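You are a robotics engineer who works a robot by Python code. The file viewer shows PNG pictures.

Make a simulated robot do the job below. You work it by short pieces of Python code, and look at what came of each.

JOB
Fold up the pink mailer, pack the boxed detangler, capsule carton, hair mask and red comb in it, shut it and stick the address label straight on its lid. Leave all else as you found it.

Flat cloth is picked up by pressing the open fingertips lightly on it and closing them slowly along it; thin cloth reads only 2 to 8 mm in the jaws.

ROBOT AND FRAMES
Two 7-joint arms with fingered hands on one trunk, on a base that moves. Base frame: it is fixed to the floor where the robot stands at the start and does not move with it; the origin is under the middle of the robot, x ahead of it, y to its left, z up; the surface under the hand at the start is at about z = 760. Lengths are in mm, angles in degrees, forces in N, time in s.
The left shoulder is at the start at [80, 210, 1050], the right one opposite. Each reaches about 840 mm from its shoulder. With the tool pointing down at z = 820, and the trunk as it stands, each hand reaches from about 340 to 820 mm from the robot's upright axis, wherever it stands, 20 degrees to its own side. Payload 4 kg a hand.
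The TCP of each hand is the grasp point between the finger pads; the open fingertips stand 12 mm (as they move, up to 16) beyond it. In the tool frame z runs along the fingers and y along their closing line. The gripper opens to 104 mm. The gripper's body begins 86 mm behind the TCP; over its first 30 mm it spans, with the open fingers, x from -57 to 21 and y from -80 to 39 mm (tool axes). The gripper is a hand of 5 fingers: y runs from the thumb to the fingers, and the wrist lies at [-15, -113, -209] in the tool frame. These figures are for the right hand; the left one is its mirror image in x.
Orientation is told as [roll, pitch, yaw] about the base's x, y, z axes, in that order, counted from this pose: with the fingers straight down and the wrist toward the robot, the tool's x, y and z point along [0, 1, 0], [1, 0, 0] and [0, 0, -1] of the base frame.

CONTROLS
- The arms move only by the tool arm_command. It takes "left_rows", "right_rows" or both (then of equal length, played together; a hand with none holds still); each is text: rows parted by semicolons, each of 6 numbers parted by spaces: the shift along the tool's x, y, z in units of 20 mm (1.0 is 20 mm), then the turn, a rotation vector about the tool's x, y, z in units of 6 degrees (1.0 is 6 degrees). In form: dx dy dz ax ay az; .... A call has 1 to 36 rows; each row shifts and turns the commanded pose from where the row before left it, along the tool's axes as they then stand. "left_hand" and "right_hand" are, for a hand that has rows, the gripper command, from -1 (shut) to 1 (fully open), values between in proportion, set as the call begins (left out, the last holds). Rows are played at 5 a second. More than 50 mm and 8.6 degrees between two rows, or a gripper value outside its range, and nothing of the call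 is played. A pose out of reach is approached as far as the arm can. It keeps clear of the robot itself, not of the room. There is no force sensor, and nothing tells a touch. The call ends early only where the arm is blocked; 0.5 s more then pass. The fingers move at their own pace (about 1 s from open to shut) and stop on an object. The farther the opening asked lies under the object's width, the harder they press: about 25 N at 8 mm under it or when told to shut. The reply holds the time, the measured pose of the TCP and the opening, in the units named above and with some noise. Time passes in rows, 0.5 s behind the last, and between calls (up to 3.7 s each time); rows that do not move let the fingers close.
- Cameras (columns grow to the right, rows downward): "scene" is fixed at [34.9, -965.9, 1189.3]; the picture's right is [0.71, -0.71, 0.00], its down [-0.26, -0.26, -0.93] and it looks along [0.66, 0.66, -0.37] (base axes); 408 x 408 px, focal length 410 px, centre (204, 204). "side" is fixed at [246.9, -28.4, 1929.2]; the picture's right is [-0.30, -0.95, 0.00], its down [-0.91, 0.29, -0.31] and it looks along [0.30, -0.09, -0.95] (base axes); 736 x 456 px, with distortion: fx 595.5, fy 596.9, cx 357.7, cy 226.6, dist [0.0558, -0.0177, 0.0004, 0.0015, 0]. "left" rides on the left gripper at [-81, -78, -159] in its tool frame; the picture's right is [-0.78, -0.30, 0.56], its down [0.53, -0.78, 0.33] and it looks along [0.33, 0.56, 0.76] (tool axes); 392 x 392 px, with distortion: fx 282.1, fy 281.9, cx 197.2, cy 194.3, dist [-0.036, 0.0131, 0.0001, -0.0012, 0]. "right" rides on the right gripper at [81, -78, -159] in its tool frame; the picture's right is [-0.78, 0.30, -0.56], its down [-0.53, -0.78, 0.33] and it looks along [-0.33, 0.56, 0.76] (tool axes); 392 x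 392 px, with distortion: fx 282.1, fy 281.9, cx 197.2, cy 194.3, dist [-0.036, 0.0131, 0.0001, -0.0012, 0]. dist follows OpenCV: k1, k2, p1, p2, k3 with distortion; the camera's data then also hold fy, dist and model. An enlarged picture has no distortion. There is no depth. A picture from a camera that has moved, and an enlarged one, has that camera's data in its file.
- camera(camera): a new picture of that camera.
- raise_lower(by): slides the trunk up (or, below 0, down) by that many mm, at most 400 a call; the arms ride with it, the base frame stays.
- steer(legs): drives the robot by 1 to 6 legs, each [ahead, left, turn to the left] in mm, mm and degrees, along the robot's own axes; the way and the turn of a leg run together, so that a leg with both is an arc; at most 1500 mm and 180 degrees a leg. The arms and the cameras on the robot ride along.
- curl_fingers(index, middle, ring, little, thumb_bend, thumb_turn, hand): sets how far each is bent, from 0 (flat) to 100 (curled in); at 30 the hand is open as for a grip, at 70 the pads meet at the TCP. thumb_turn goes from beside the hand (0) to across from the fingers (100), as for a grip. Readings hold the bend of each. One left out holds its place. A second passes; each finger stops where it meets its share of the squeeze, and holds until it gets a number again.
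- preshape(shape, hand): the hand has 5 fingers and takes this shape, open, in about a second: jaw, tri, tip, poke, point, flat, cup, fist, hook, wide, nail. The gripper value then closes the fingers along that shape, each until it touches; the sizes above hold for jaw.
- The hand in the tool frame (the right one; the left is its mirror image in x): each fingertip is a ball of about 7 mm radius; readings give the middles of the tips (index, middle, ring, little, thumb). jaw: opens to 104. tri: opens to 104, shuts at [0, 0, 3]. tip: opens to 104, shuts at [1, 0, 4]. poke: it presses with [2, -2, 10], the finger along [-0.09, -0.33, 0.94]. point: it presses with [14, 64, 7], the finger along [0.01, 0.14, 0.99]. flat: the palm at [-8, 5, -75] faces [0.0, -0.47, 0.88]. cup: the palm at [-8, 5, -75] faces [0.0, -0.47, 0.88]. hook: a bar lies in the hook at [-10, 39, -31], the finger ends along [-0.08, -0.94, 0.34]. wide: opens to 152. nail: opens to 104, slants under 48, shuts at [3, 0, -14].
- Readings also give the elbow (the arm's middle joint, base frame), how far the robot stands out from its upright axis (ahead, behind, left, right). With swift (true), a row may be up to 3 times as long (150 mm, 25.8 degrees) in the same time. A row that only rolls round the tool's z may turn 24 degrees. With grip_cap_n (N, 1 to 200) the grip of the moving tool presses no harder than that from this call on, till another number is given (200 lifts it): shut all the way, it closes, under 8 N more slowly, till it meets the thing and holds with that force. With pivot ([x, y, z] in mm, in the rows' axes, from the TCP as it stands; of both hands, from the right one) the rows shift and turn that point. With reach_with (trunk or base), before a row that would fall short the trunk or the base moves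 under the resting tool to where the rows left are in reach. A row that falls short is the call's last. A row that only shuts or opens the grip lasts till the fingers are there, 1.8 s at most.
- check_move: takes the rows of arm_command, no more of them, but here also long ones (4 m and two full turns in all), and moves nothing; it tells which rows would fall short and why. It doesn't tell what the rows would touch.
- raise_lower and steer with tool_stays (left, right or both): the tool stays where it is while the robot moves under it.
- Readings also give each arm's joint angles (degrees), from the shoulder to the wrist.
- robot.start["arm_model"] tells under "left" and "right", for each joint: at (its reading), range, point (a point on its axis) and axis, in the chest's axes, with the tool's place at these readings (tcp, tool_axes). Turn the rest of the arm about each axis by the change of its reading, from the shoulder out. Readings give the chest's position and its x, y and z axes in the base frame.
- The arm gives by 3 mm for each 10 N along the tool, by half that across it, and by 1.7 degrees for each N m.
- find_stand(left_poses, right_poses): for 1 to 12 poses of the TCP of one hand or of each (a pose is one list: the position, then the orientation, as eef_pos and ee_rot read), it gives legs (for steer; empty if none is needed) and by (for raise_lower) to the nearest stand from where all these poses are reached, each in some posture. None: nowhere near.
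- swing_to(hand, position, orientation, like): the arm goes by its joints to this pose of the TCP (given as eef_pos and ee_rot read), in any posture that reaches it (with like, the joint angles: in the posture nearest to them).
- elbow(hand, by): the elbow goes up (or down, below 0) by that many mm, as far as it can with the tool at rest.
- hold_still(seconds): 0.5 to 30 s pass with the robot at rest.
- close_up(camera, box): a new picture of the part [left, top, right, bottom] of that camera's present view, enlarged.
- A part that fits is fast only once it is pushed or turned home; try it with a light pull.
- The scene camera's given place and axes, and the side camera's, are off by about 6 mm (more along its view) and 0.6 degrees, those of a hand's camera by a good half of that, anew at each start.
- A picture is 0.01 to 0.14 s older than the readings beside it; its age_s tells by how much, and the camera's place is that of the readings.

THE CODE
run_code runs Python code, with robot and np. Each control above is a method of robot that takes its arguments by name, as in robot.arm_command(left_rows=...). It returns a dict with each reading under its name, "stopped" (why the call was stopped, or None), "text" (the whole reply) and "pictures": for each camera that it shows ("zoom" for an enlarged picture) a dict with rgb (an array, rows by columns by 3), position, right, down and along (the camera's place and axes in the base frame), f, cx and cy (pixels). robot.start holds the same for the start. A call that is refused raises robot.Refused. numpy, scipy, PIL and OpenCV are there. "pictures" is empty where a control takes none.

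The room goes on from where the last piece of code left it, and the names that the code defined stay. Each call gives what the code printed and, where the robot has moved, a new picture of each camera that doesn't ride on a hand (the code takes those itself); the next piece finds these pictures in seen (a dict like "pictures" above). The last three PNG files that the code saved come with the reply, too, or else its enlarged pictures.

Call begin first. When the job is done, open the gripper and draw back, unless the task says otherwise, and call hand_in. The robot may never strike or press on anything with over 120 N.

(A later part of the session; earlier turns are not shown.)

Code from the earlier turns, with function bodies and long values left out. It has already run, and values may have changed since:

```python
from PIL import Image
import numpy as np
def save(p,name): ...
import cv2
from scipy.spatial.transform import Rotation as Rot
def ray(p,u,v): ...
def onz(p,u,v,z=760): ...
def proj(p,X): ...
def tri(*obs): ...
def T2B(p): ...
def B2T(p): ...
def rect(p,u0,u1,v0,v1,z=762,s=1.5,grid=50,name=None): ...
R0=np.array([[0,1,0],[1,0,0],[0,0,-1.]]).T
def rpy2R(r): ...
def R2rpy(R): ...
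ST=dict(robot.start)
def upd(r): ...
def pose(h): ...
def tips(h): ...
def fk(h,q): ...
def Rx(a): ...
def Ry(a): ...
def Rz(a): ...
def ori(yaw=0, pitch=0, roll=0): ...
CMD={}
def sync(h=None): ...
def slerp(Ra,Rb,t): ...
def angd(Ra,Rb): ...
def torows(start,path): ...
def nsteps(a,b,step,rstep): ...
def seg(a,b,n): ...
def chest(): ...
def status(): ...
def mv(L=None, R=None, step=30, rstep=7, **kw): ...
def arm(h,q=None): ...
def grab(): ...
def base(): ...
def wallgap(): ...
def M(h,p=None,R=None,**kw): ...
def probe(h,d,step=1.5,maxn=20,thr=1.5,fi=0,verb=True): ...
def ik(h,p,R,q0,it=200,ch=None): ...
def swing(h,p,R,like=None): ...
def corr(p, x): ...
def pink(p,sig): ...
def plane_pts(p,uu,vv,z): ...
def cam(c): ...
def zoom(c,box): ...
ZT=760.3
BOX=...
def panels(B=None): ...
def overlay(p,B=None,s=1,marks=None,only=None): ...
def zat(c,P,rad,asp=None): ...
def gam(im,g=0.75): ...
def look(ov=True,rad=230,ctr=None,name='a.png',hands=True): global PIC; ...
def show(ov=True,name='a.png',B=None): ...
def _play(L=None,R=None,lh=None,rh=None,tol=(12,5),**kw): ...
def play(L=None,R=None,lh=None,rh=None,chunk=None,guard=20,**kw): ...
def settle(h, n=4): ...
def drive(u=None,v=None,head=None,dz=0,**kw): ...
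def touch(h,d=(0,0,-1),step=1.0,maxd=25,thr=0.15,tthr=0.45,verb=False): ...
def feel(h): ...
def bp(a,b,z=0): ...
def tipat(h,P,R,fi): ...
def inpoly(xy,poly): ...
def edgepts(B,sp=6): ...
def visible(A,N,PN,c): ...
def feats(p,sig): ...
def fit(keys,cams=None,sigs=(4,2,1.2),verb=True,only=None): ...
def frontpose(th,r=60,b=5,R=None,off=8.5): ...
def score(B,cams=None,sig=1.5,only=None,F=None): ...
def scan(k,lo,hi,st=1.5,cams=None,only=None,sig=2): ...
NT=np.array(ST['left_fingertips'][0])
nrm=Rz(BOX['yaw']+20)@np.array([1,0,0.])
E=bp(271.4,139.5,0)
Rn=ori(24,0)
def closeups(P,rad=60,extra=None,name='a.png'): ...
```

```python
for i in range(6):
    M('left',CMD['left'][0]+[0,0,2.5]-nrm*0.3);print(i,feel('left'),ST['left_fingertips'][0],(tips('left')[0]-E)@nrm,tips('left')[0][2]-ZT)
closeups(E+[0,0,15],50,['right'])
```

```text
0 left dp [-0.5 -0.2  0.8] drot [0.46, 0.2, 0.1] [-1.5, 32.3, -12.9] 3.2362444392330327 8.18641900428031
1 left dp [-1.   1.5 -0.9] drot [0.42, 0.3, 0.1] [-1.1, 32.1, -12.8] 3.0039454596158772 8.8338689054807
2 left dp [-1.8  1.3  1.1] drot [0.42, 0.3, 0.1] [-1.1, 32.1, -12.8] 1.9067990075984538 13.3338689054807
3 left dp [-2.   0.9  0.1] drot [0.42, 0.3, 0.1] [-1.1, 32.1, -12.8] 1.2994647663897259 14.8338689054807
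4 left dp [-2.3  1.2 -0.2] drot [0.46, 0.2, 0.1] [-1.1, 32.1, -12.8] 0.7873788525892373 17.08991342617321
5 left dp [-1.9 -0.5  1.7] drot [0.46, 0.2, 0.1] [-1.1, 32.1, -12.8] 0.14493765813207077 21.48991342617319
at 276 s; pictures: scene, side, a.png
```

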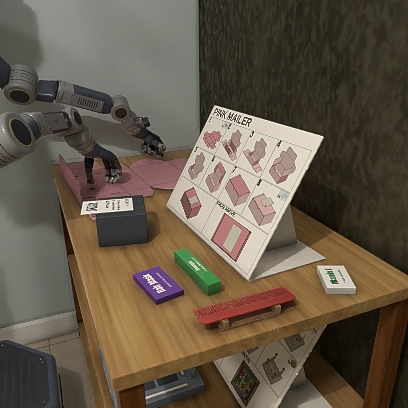

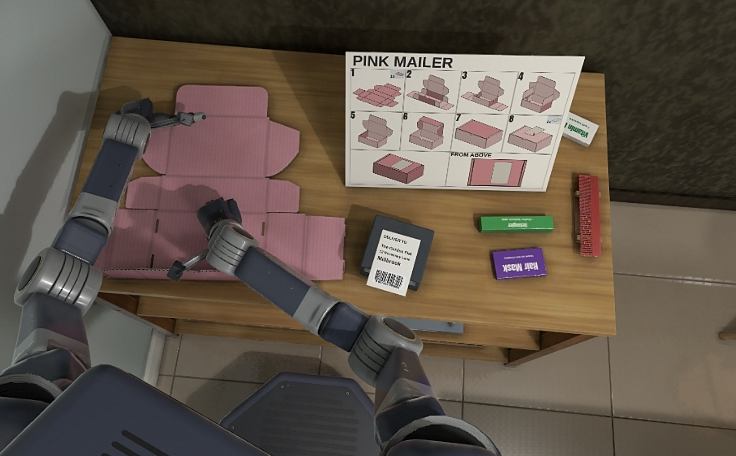

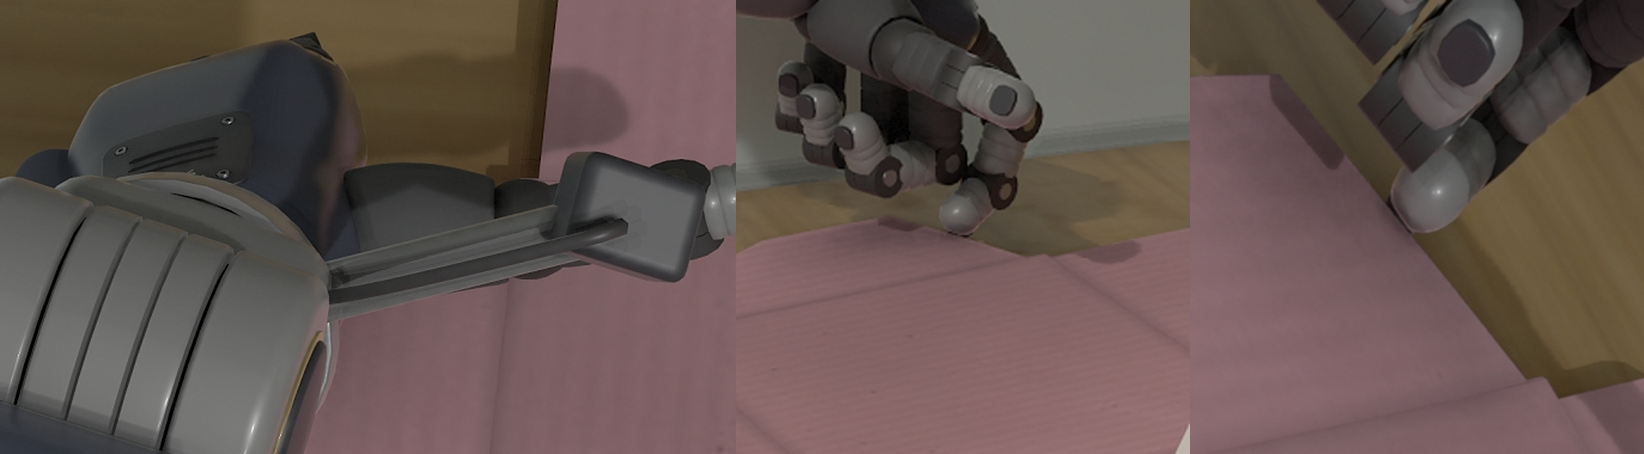

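```python
NT=np.array([-1.1,31.5,-13.0])
C0=CMD['left'][0]+CMD['left'][1]@NT
loc=Rz(-BOX['yaw'])@(C0-bp(72.5,0,1.3));print(loc)
r0=np.hypot(loc[0],loc[2]);th0=np.degrees(np.arctan2(loc[2],loc[0]));b0=loc[1];print(r0,th0)
def backpose(th,r,b,pitch,yaw=24,off=None):
    t=np.radians(th);P=bp(72.5+r*np.cos(t),b,1.3+r*np.sin(t))
    return tipat('left',P,Rz(BOX['yaw'])@Ry(-pitch)@Rz(yaw-BOX['yaw'])@R0,NT if off is None else off)
ths=np.arange(th0+2,36,2)
play(L=[backpose(t,r0-(t-th0)*0.15,b0,-(t-th0)*0.6) for t in ths]);print(feel('left'),feel('right'),ST['left_fingertips'][0])
BOX.update(B=25,lid=8)
look();closeups(tips('left')[0],50,['right'],'b.png')
```

```text
[200.4 139.8  18.7]
201.25085674585677 5.331549338154251
left dp [-1.   0.   1.6] drot [0.51, -0.2, -0.25] right dp [1.  1.5 5.7] drot [0.16, 0.11, 0.4] [-1.1, 27.9, -13.7]
at 282 s; pictures: scene, side, a.png, b.png
```

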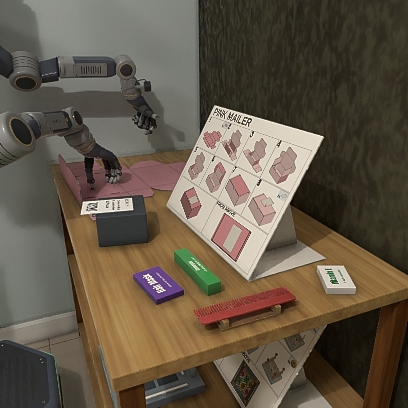

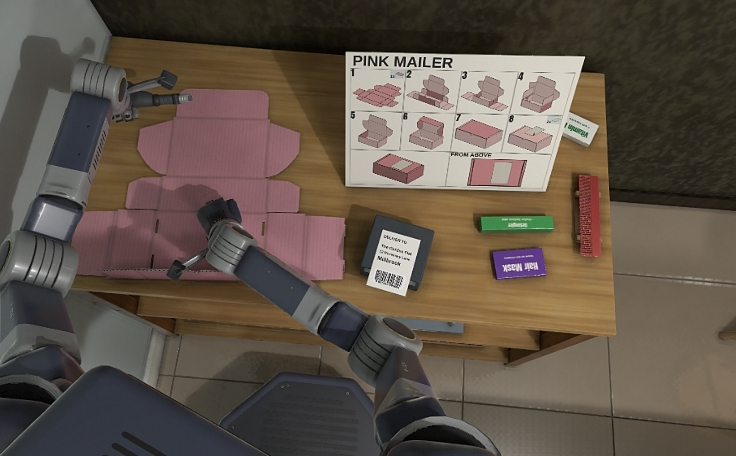

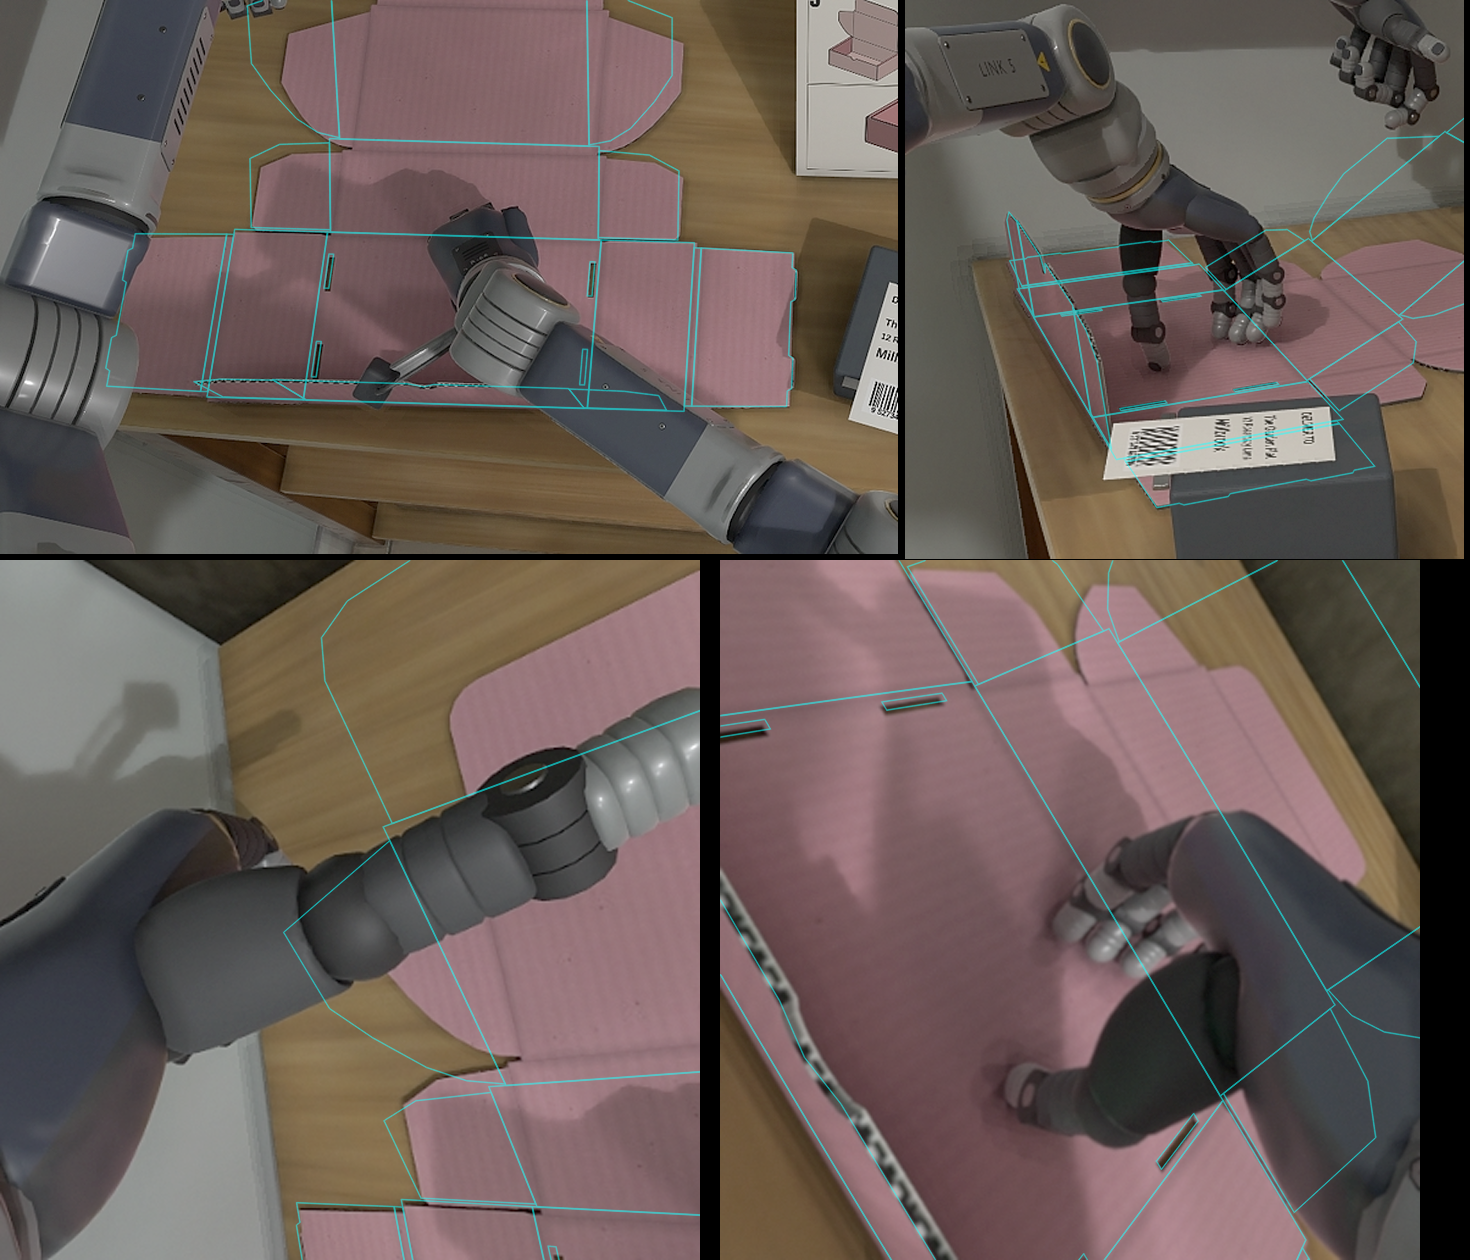

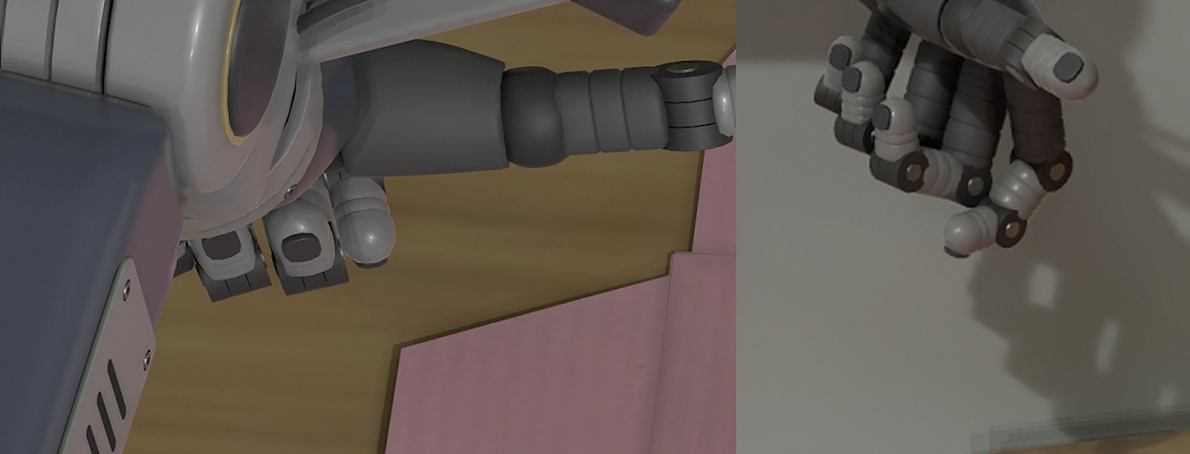

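```python
BOX.update(B=0,lid=0)
def curl(h,n=3,**kw):
    for i in range(n):
        t0=np.array(ST[h+'_fingertips']);upd(robot.curl_fingers(hand=h,**kw))
        if np.abs(np.array(ST[h+'_fingertips'])-t0).max()<1.5: break
    print(h,ST[h+'_bend'],ST[h+'_fingertips'])
fit(['u','v','yaw','lidL'],sigs=(3,1.5),cams=['side','scene','right']);scan('lid',-2,10,1);scan('B',-2,10,1)
BOX.update(B=0,lid=0)
curl('left',middle=0,ring=0,little=0)
NT=np.array(ST['left_fingertips'][0])
nrm=Rz(BOX['yaw']+20)@np.array([1,0,0.]);E=bp(273.2,134.5,0)
mv(L=tipat('left',E+nrm*16+[0,0,60],Rn,NT));mv(L=tipat('left',E+nrm*16+[0,0,17],Rn,NT),step=10)
print(tips('left'))
mv(L=tipat('left',E+nrm*16+[0,0,5.7],Rn,NT),step=4);print(feel('left'))
mv(L=tipat('left',E+nrm*0+[0,0,5.7],Rn,NT),step=2);print(feel('left'),ST['left_fingertips'])
closeups(E+[0,0,15],50,['right'])
```

```text
{'u': 554.8, 'v': 401.8, 'yaw': 4.5, 'lidL': 1.0} score 1080
lid [(0.0, 320), (10.0, 195)]
B [(0.0, 552), (7.0, 332)]
left [64.0, 16.0, 19.0, 31.0, 23.0, 3.0] [[-1.4, 28.4, -13.7], [10.0, 84.0, -7.7], [31.0, 76.4, -12.8], [47.2, 57.3, -20.9], [-108.2, -35.5, -84.3]]
[[830.5 564.3 778. ]
 [898.8 606.2 785. ]
 [882.4 624.7 791.8]
 [852.8 633.4 800.2]
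 [815.8 440.4 848.1]]
left dp [ 0.6 -0.5  1. ] drot [0.37, 0.16, -0.2]
left dp [ 1.2 -0.2  3.3] drot [0.3, -0.19, -0.3] [[-0.4, 31.1, -14.2], [9.3, 107.8, -20.9], [32.7, 97.1, -24.5], [52.9, 76.7, -35.7], [-108.2, -35.5, -84.3]]
at 293 s; pictures: scene, side, a.png
```

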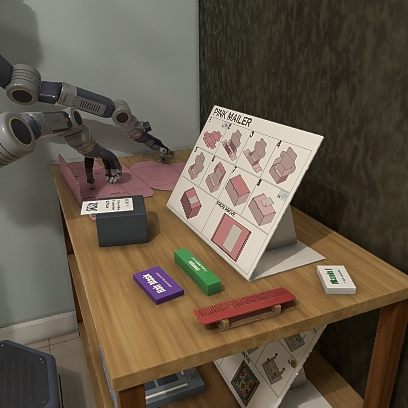

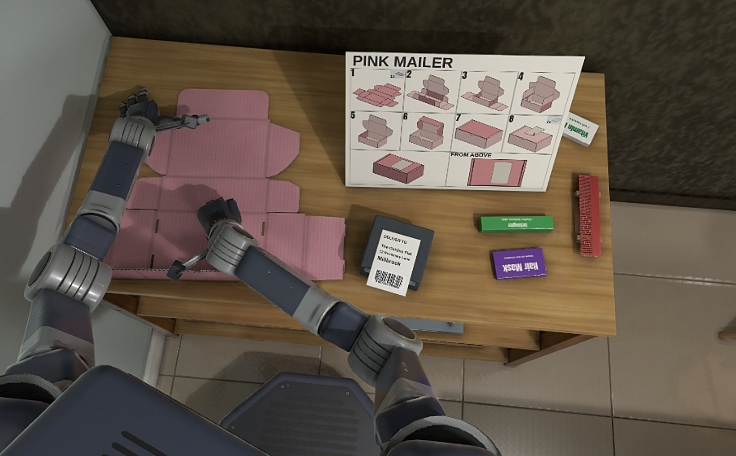

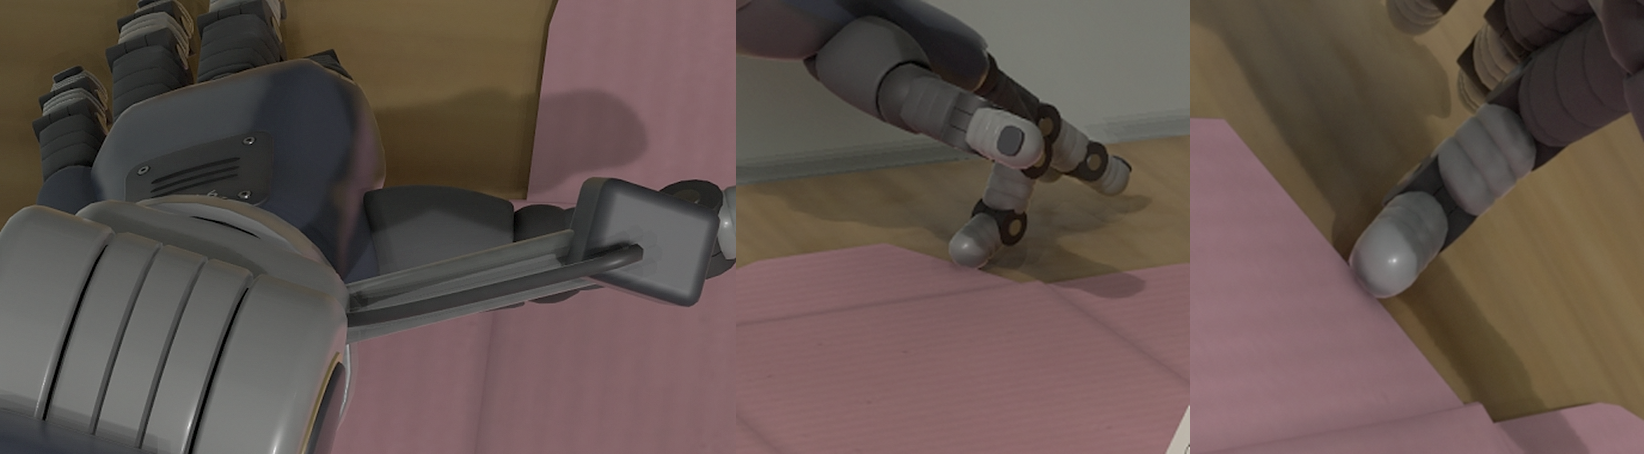

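```python
play(L=[(CMD['left'][0]+np.array([0,0,2.5])*i-nrm*0.4*i,Rn) for i in range(1,10)]);print(feel('left'),ST['left_fingertips'][0],tips('left')[:,2]-ZT)
closeups(E+[0,0,20],50,['right'],'a.png')
curl('left',n=3,middle=72)
print(tips('left')-E)
closeups(E+[0,0,20],50,['right'],'b.png')
```

```text
left dp [-0.3  1.5  0.5] drot [0.27, 0.12, -0.1] [-0.8, 28.0, -14.2] [29.2 35.9 39.7 51.  98.7]
left [63.0, 30.0, 0.0, 0.0, 23.0, 3.0] [[-2.0, 28.2, -12.2], [13.4, 49.5, 14.6], [32.7, 97.1, -24.5], [52.9, 76.7, -35.7], [-108.2, -35.5, -84.3]]
[[  -2.9   -2.2   32.2]
 [  10.5   20.8    5.7]
 [  46.    57.2   45.4]
 [  19.2   67.3   56.6]
 [ -18.8 -125.8  102.9]]
at 300 s; pictures: scene, side, a.png, b.png
```

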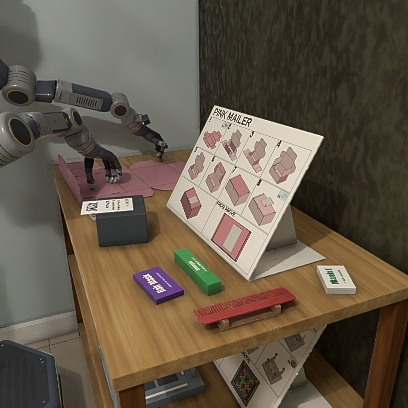

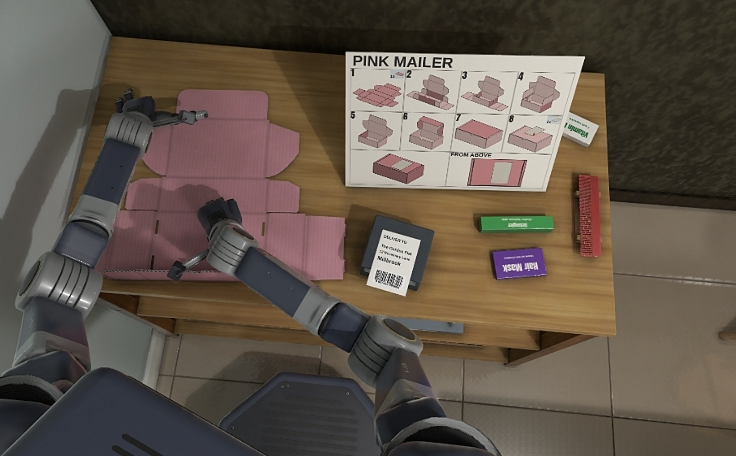

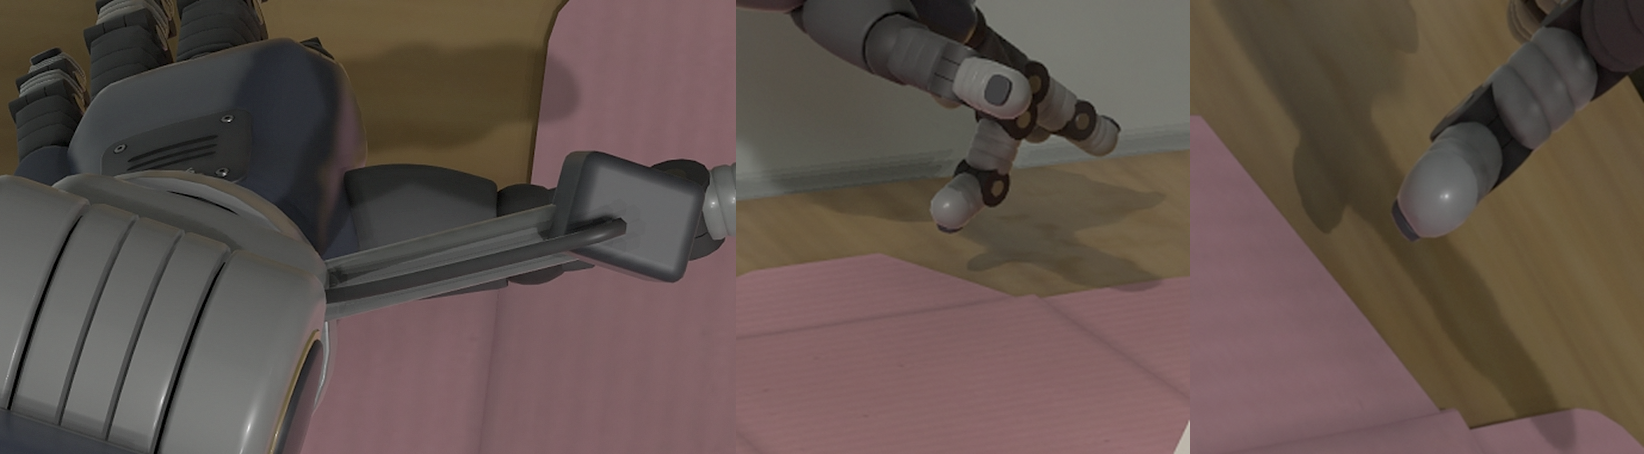

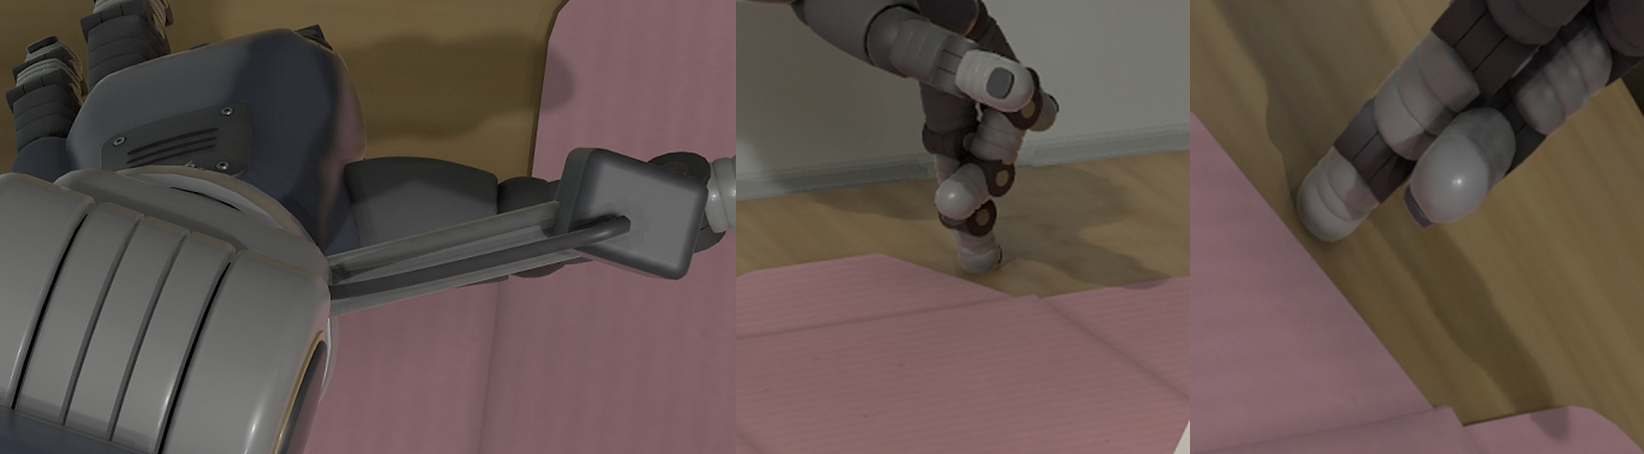

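```python
M('left',CMD['left'][0]+[0,0,25]);curl('left',n=4,middle=0)
mv(R=(CMD['right'][0]+[0,0,100],None))
look();fit(['u','v','yaw','F'],sigs=(3,1.5))
NT=np.array(ST['left_fingertips'][0]);Rn=ori(8,4)
E=bp(271.4,139.5,0);nrm=Rz(BOX['yaw']+20)@np.array([1,0,0.])
mv(L=tipat('left',E+nrm*24+[0,0,40],Rn,NT));mv(L=tipat('left',E+nrm*24+[0,0,11],Rn,NT),step=8);status()
Rp=ori(BOX['yaw'],0)
mv(R=(bp(-73.5,-30,110),Rp),rh=-0.3);status()
mv(R=(bp(-73.5,-30,56),Rp),step=10);print(ST['right_fingertips'])
M('right',rh=-1,grip_cap_n=200);M('right');print(feel('right'),ST['right_finger_gap'],ST['right_fingertips'])
look();fit(['u','v','yaw','F'],sigs=(3,1.5));show()
```

```text
left [63.0, 29.0, 0.0, 0.0, 23.0, 3.0] [[-1.7, 29.1, -12.8], [12.4, 52.3, 13.3], [32.7, 97.1, -24.5], [52.9, 76.7, -35.7], [-108.2, -35.5, -84.3]]
{'u': 553.6, 'v': 403.7, 'yaw': 4.8, 'F': 87.3} score 1153
left p [805.8 573.  758. ] err [-0.2 -0.3  1.5] 0.2 elb [ 403.5  515.  1075.2] q [ 25  56 -49  12  55 -24 -15] gap 128.4
right p [572.7 375.5 869.4] err [ 0.1 -0.3  0.1] 0.3 elb [ 359.7   30.2 1014.9] q [-21  40 -45  70   9 -66  31] gap 51.9
left p [804.9 574.5 756.3] err [-1.1  1.2 -0.2] 0.1 elb [ 401.6  513.3 1075.5] q [ 25  56 -49  12  55 -24 -15] gap 128.4
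right p [482.8 366.9 869.1] err [-0.1 -0.6 -1.2] 0.4 elb [321.9  53.5 997.5] q [-35  33 -44  79 -13 -90  70] gap 35.9
[[6.0, 25.6, 3.4], [-10.6, 24.9, 3.5], [-27.1, 26.3, -0.2], [-43.1, 27.9, -12.1], [-0.2, -26.0, 3.2]]
right dp [ 0.3 -0.3 -0.8] drot [0.21, -0.08, 0.68] 0.1 [[5.1, 2.7, 3.9], [-10.7, 3.3, 3.8], [-27.0, 1.8, -0.6], [-43.3, 2.0, -11.6], [0.0, -8.9, 2.2]]
{'u': 554.7, 'v': 399.7, 'yaw': 1.3, 'F': 86.2} score 1166
at 313 s; pictures: scene, side, a.png
```

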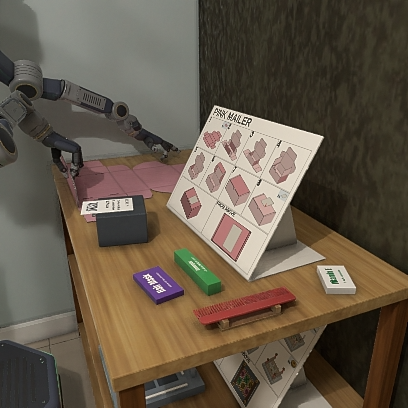

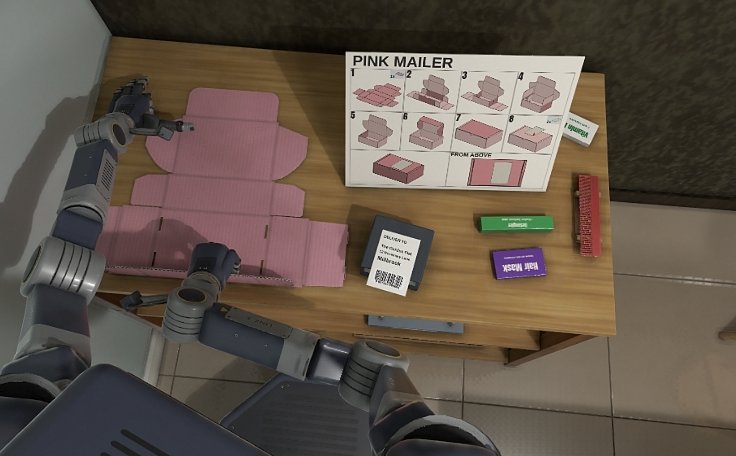

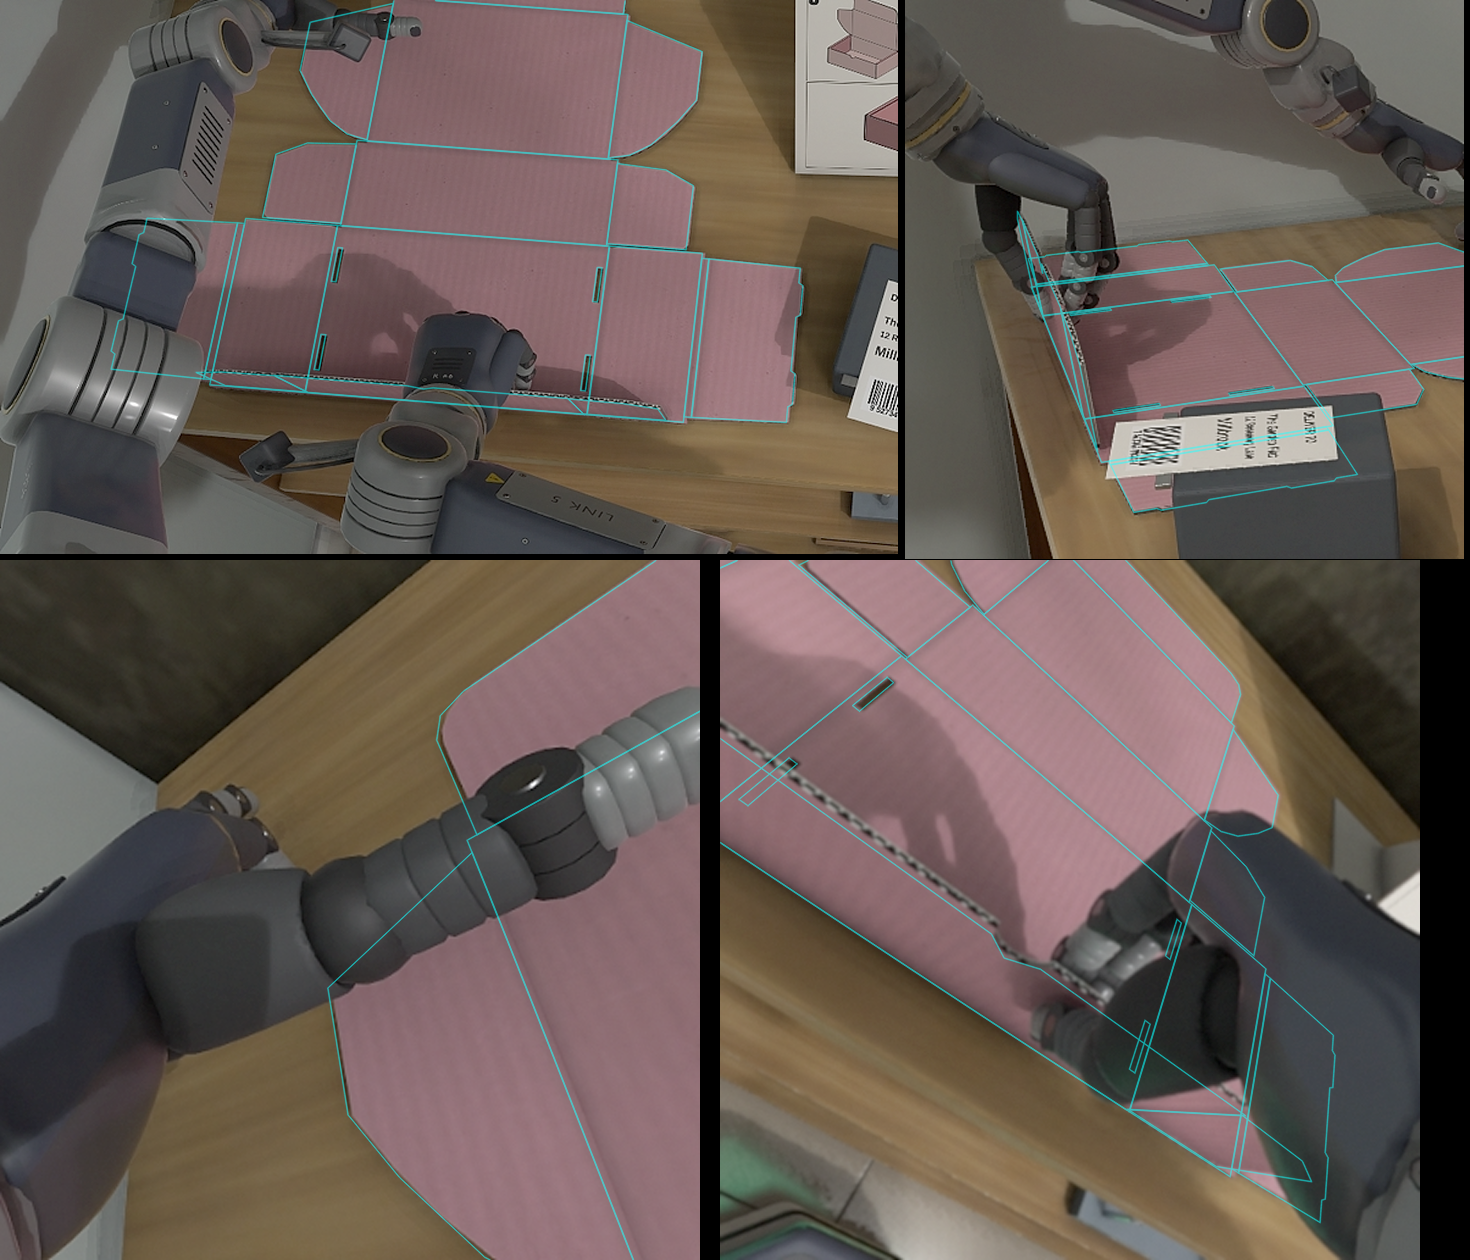

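```python
print(ST['left_fingertips'],tips('left')[:,2]-ZT)
E=bp(271.4,139.5,0);nrm=Rz(BOX['yaw']+20)@np.array([1,0,0.]);NT=np.array(ST['left_fingertips'][0])
mv(L=tipat('left',E+nrm*22+[0,0,11],Rn,NT),step=8)
def rotabout(pose_,P,axis,ang,shift=(0,0,0)):
    Q=Rot.from_rotvec(np.array(axis,float)/np.linalg.norm(axis)*np.radians(ang)).as_matrix()
    return (P+Q@(pose_[0]-P)+np.array(shift,float),Q@pose_[1])
G0=CMD['right'];ax=Rz(BOX['yaw'])@np.array([1,0,0.]);PV=bp(0,-120,0)
play(R=[rotabout(G0,PV,ax,a,(0,0,a*0.6)) for a in np.arange(1,10.1,1)]);print(feel('right'))
B0=dict(BOX);BOX.update(roll=9,z=761.6+24,R=9)
look();fit(['z','roll','pitch','B','R','yaw','v','u'],sigs=(5,3,1.5));show()
closeups(E+[0,0,20],60,['right'],'b.png')
```

```text
[[-1.0, 27.4, -13.9], [11.0, 105.7, -20.3], [32.7, 97.1, -24.5], [54.3, 75.7, -36.1], [-108.2, -35.5, -84.3]] [11.8 23.6 27.2 37.3 77.6]
right dp [-0.  -1.8 -1.8] drot [-0.07, -0.1, 0.33]
{'z': 771.0, 'roll': 3.7, 'pitch': -2.8, 'B': 2.3, 'R': 4.0, 'yaw': -4.0, 'v': 385.9, 'u': 555.8} score 1146
at 317 s; pictures: scene, side, a.png, b.png
```

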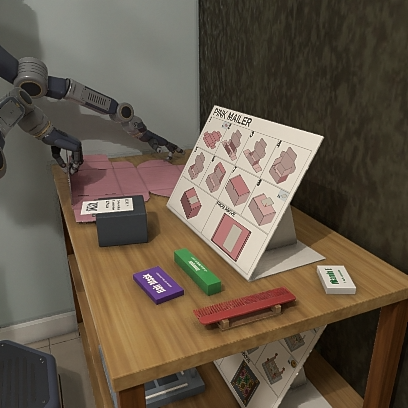

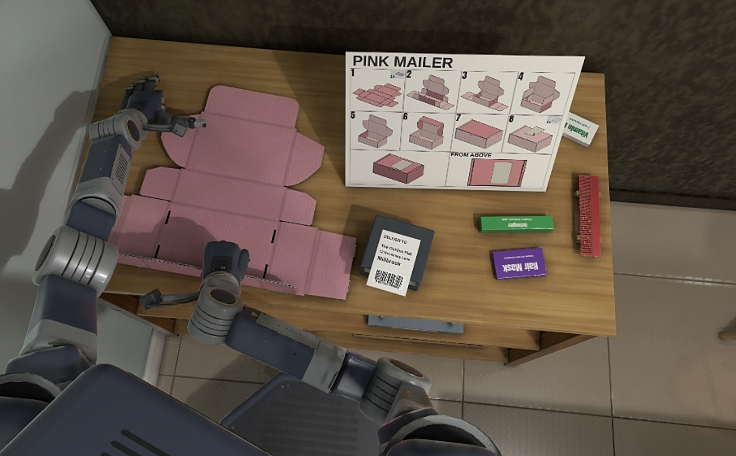

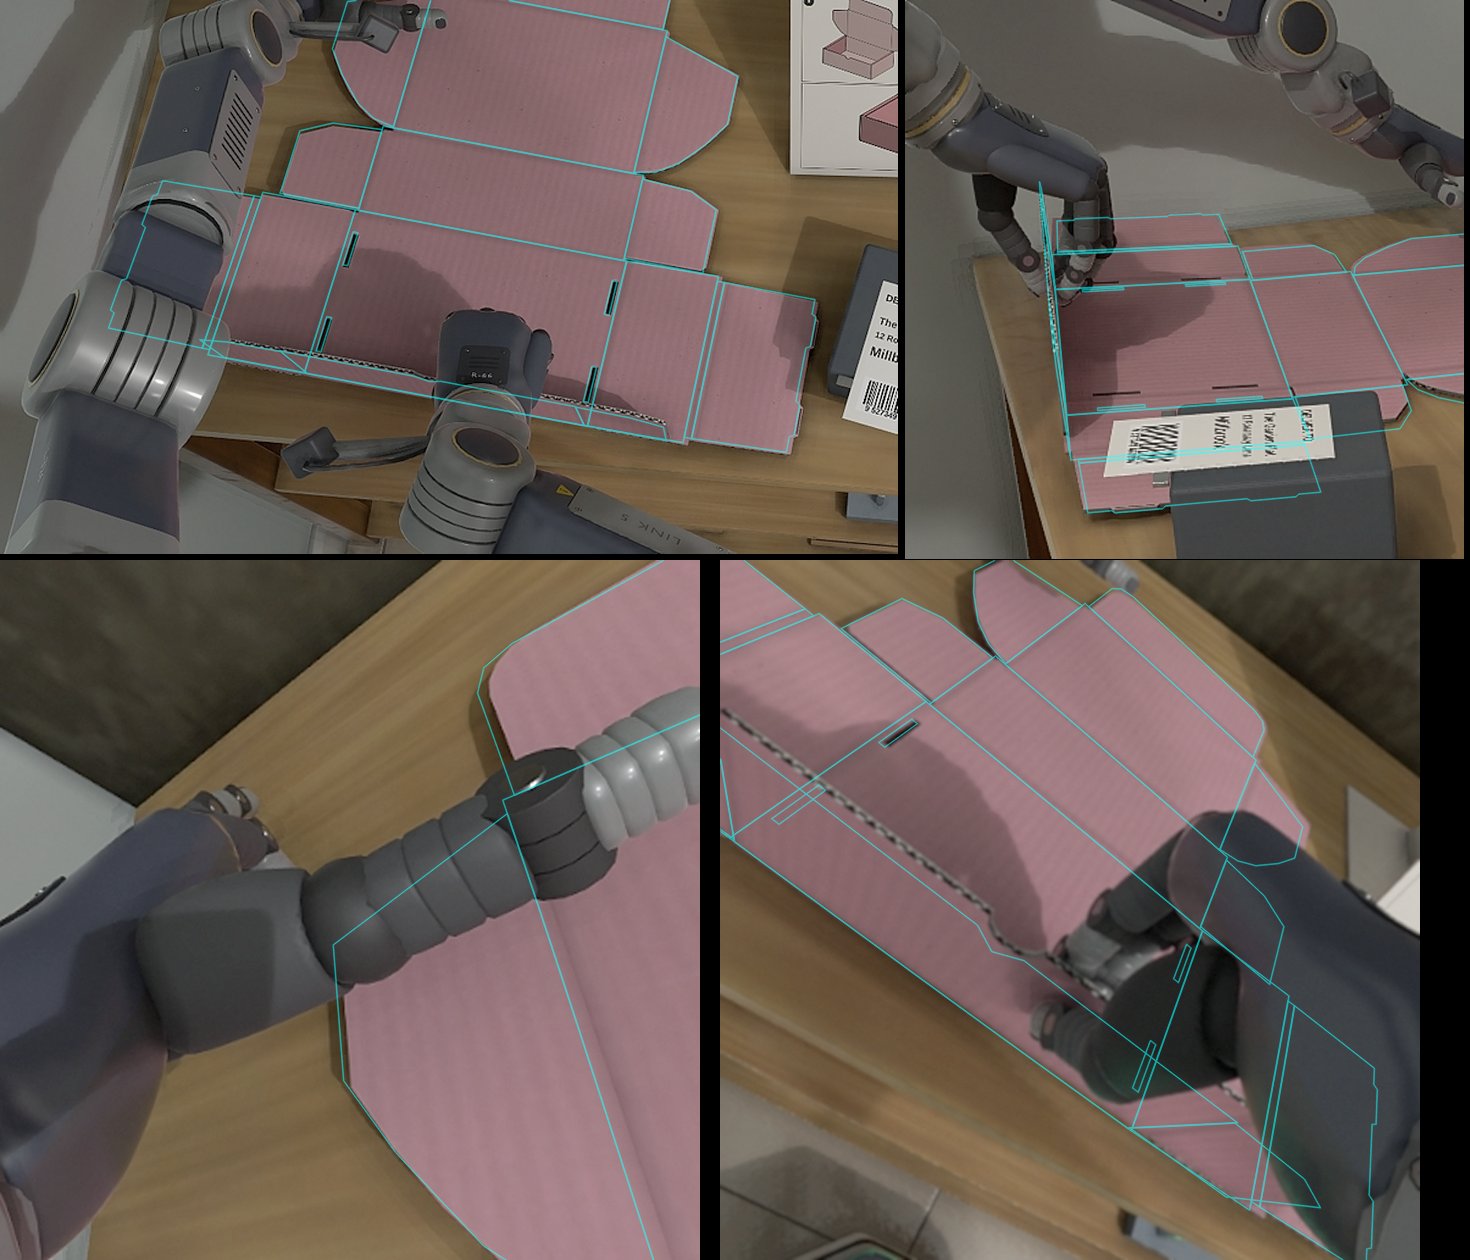

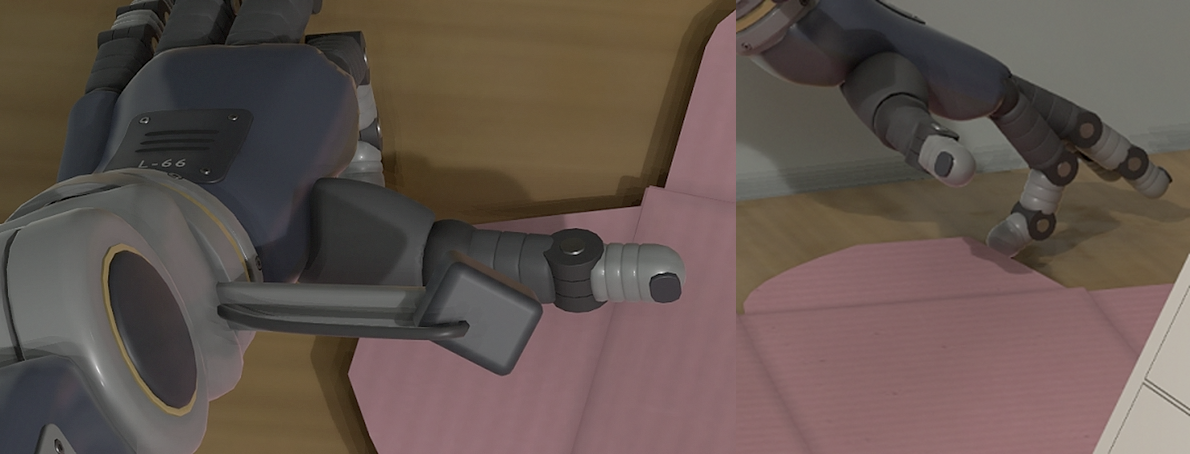

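```python
M('left',CMD['left'][0]+[-60,0,100])
play(R=[rotabout(G0,PV,ax,a,(0,0,a*0.6)) for a in np.arange(9,-0.1,-1)])
M('right',rh=-0.3);M('right')
mv(R=(CMD['right'][0]+[0,0,60],None))
BOX.update(B0);BOX.update(yaw=-1,v=396)
look();fit(['u','v','yaw','F'],sigs=(6,3,1.5));show()
```

```text
{'u': 554.7, 'v': 392.3, 'yaw': -2.9, 'F': 91.3} score 1342
at 325 s; pictures: scene, side, a.png
```

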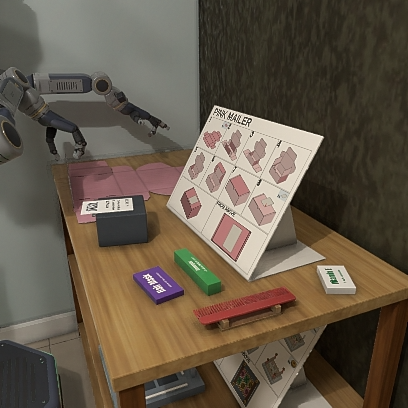

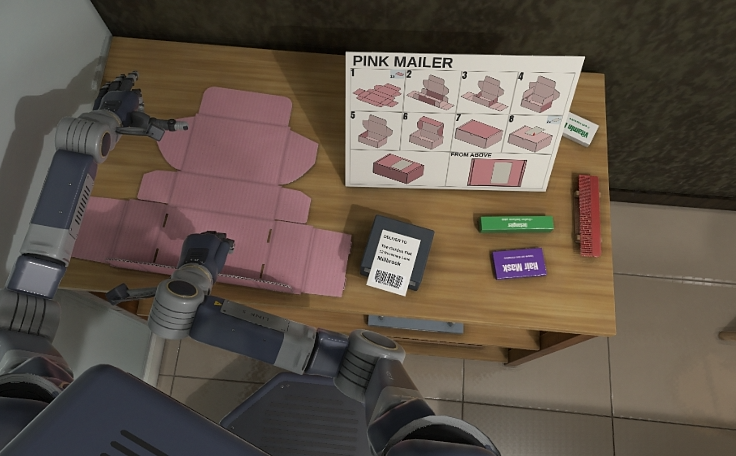

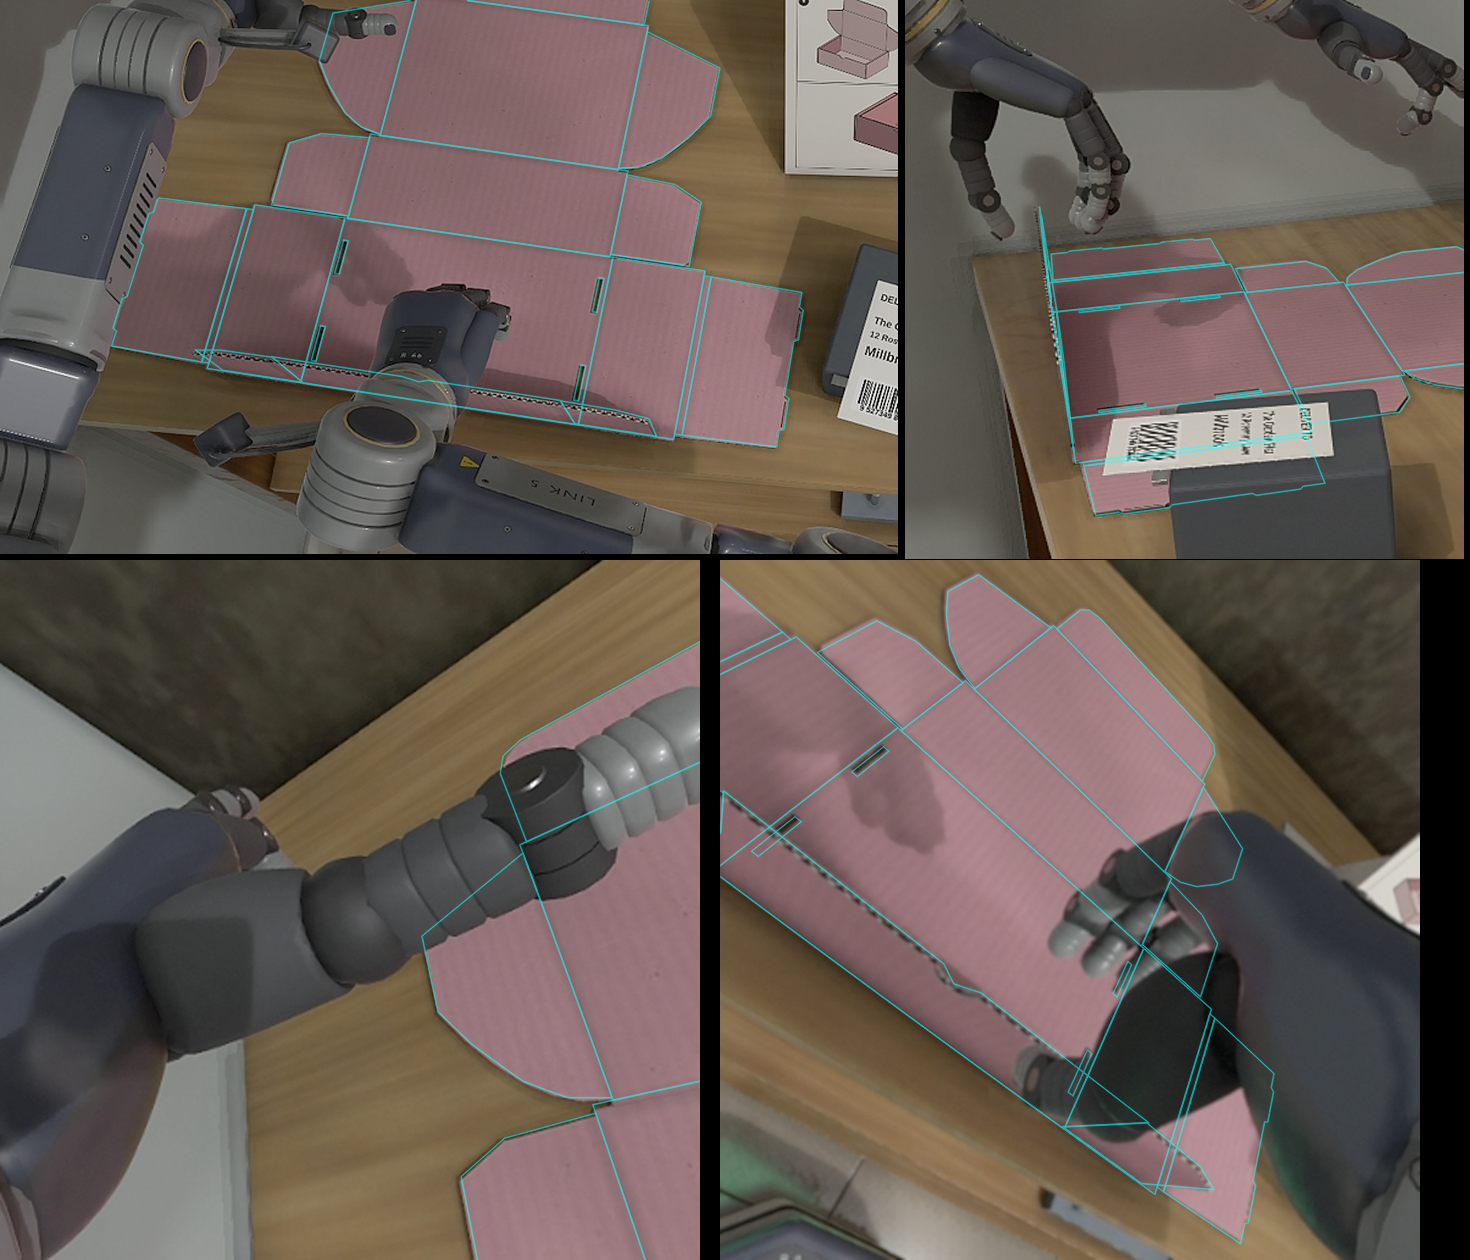

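```python
mv(R=(bp(2,-5,130),ori(35,0)),rh=0.6)
drive(45,190)
print(settle('right'),ST['right_fingertips'])
mv(R=(bp(2,-5,30),ori(33,0)));mv(R=(bp(2,-5,10.5),None),step=5);print(feel('right'),tips('right')[:,2]-ZT)
def dragbox(h,u,v,yaw,step=8):
    C=bp(0,0,0);G=CMD[h];d=np.array([u-C[0],v-C[1],0]);dy=yaw-BOX['yaw'];n=int(max(np.linalg.norm(d)/step,abs(dy)/1.5,1))+1
    path=[rotabout(G,C,(0,0,1),dy*i/n,d*i/n) for i in range(1,n+1)]
    play(**{'L' if h=='left' else 'R':path});BOX.update(u=u,v=v,yaw=yaw)
dragbox('right',510,400,0.4);print(feel('right'))
look();fit(['u','v','yaw','F'],sigs=(5,3,1.5));show()
```

```text
base (array([ 46.6, 191.4,   0. ]), -0.10000000000000142) chest z 1255.6 wallgap 75
[-0.3 -0.1  0.8] [[5.8, 49.3, 4.0], [-10.7, 48.9, 4.4], [-27.9, 48.9, -0.2], [-42.7, 50.0, -15.9], [-0.3, -49.2, 3.0]]
right dp [ 0.9 -0.2  4.4] drot [0.22, -0.34, -0.3] [11.2 10.9 15.4 31.1 12.3]
right dp [1.6 0.9 3.6] drot [0.35, -0.48, -0.05]
{'u': 542.4, 'v': 399.5, 'yaw': -4.4, 'F': 95.2} score 390
at 335 s; pictures: scene, side, a.png
```

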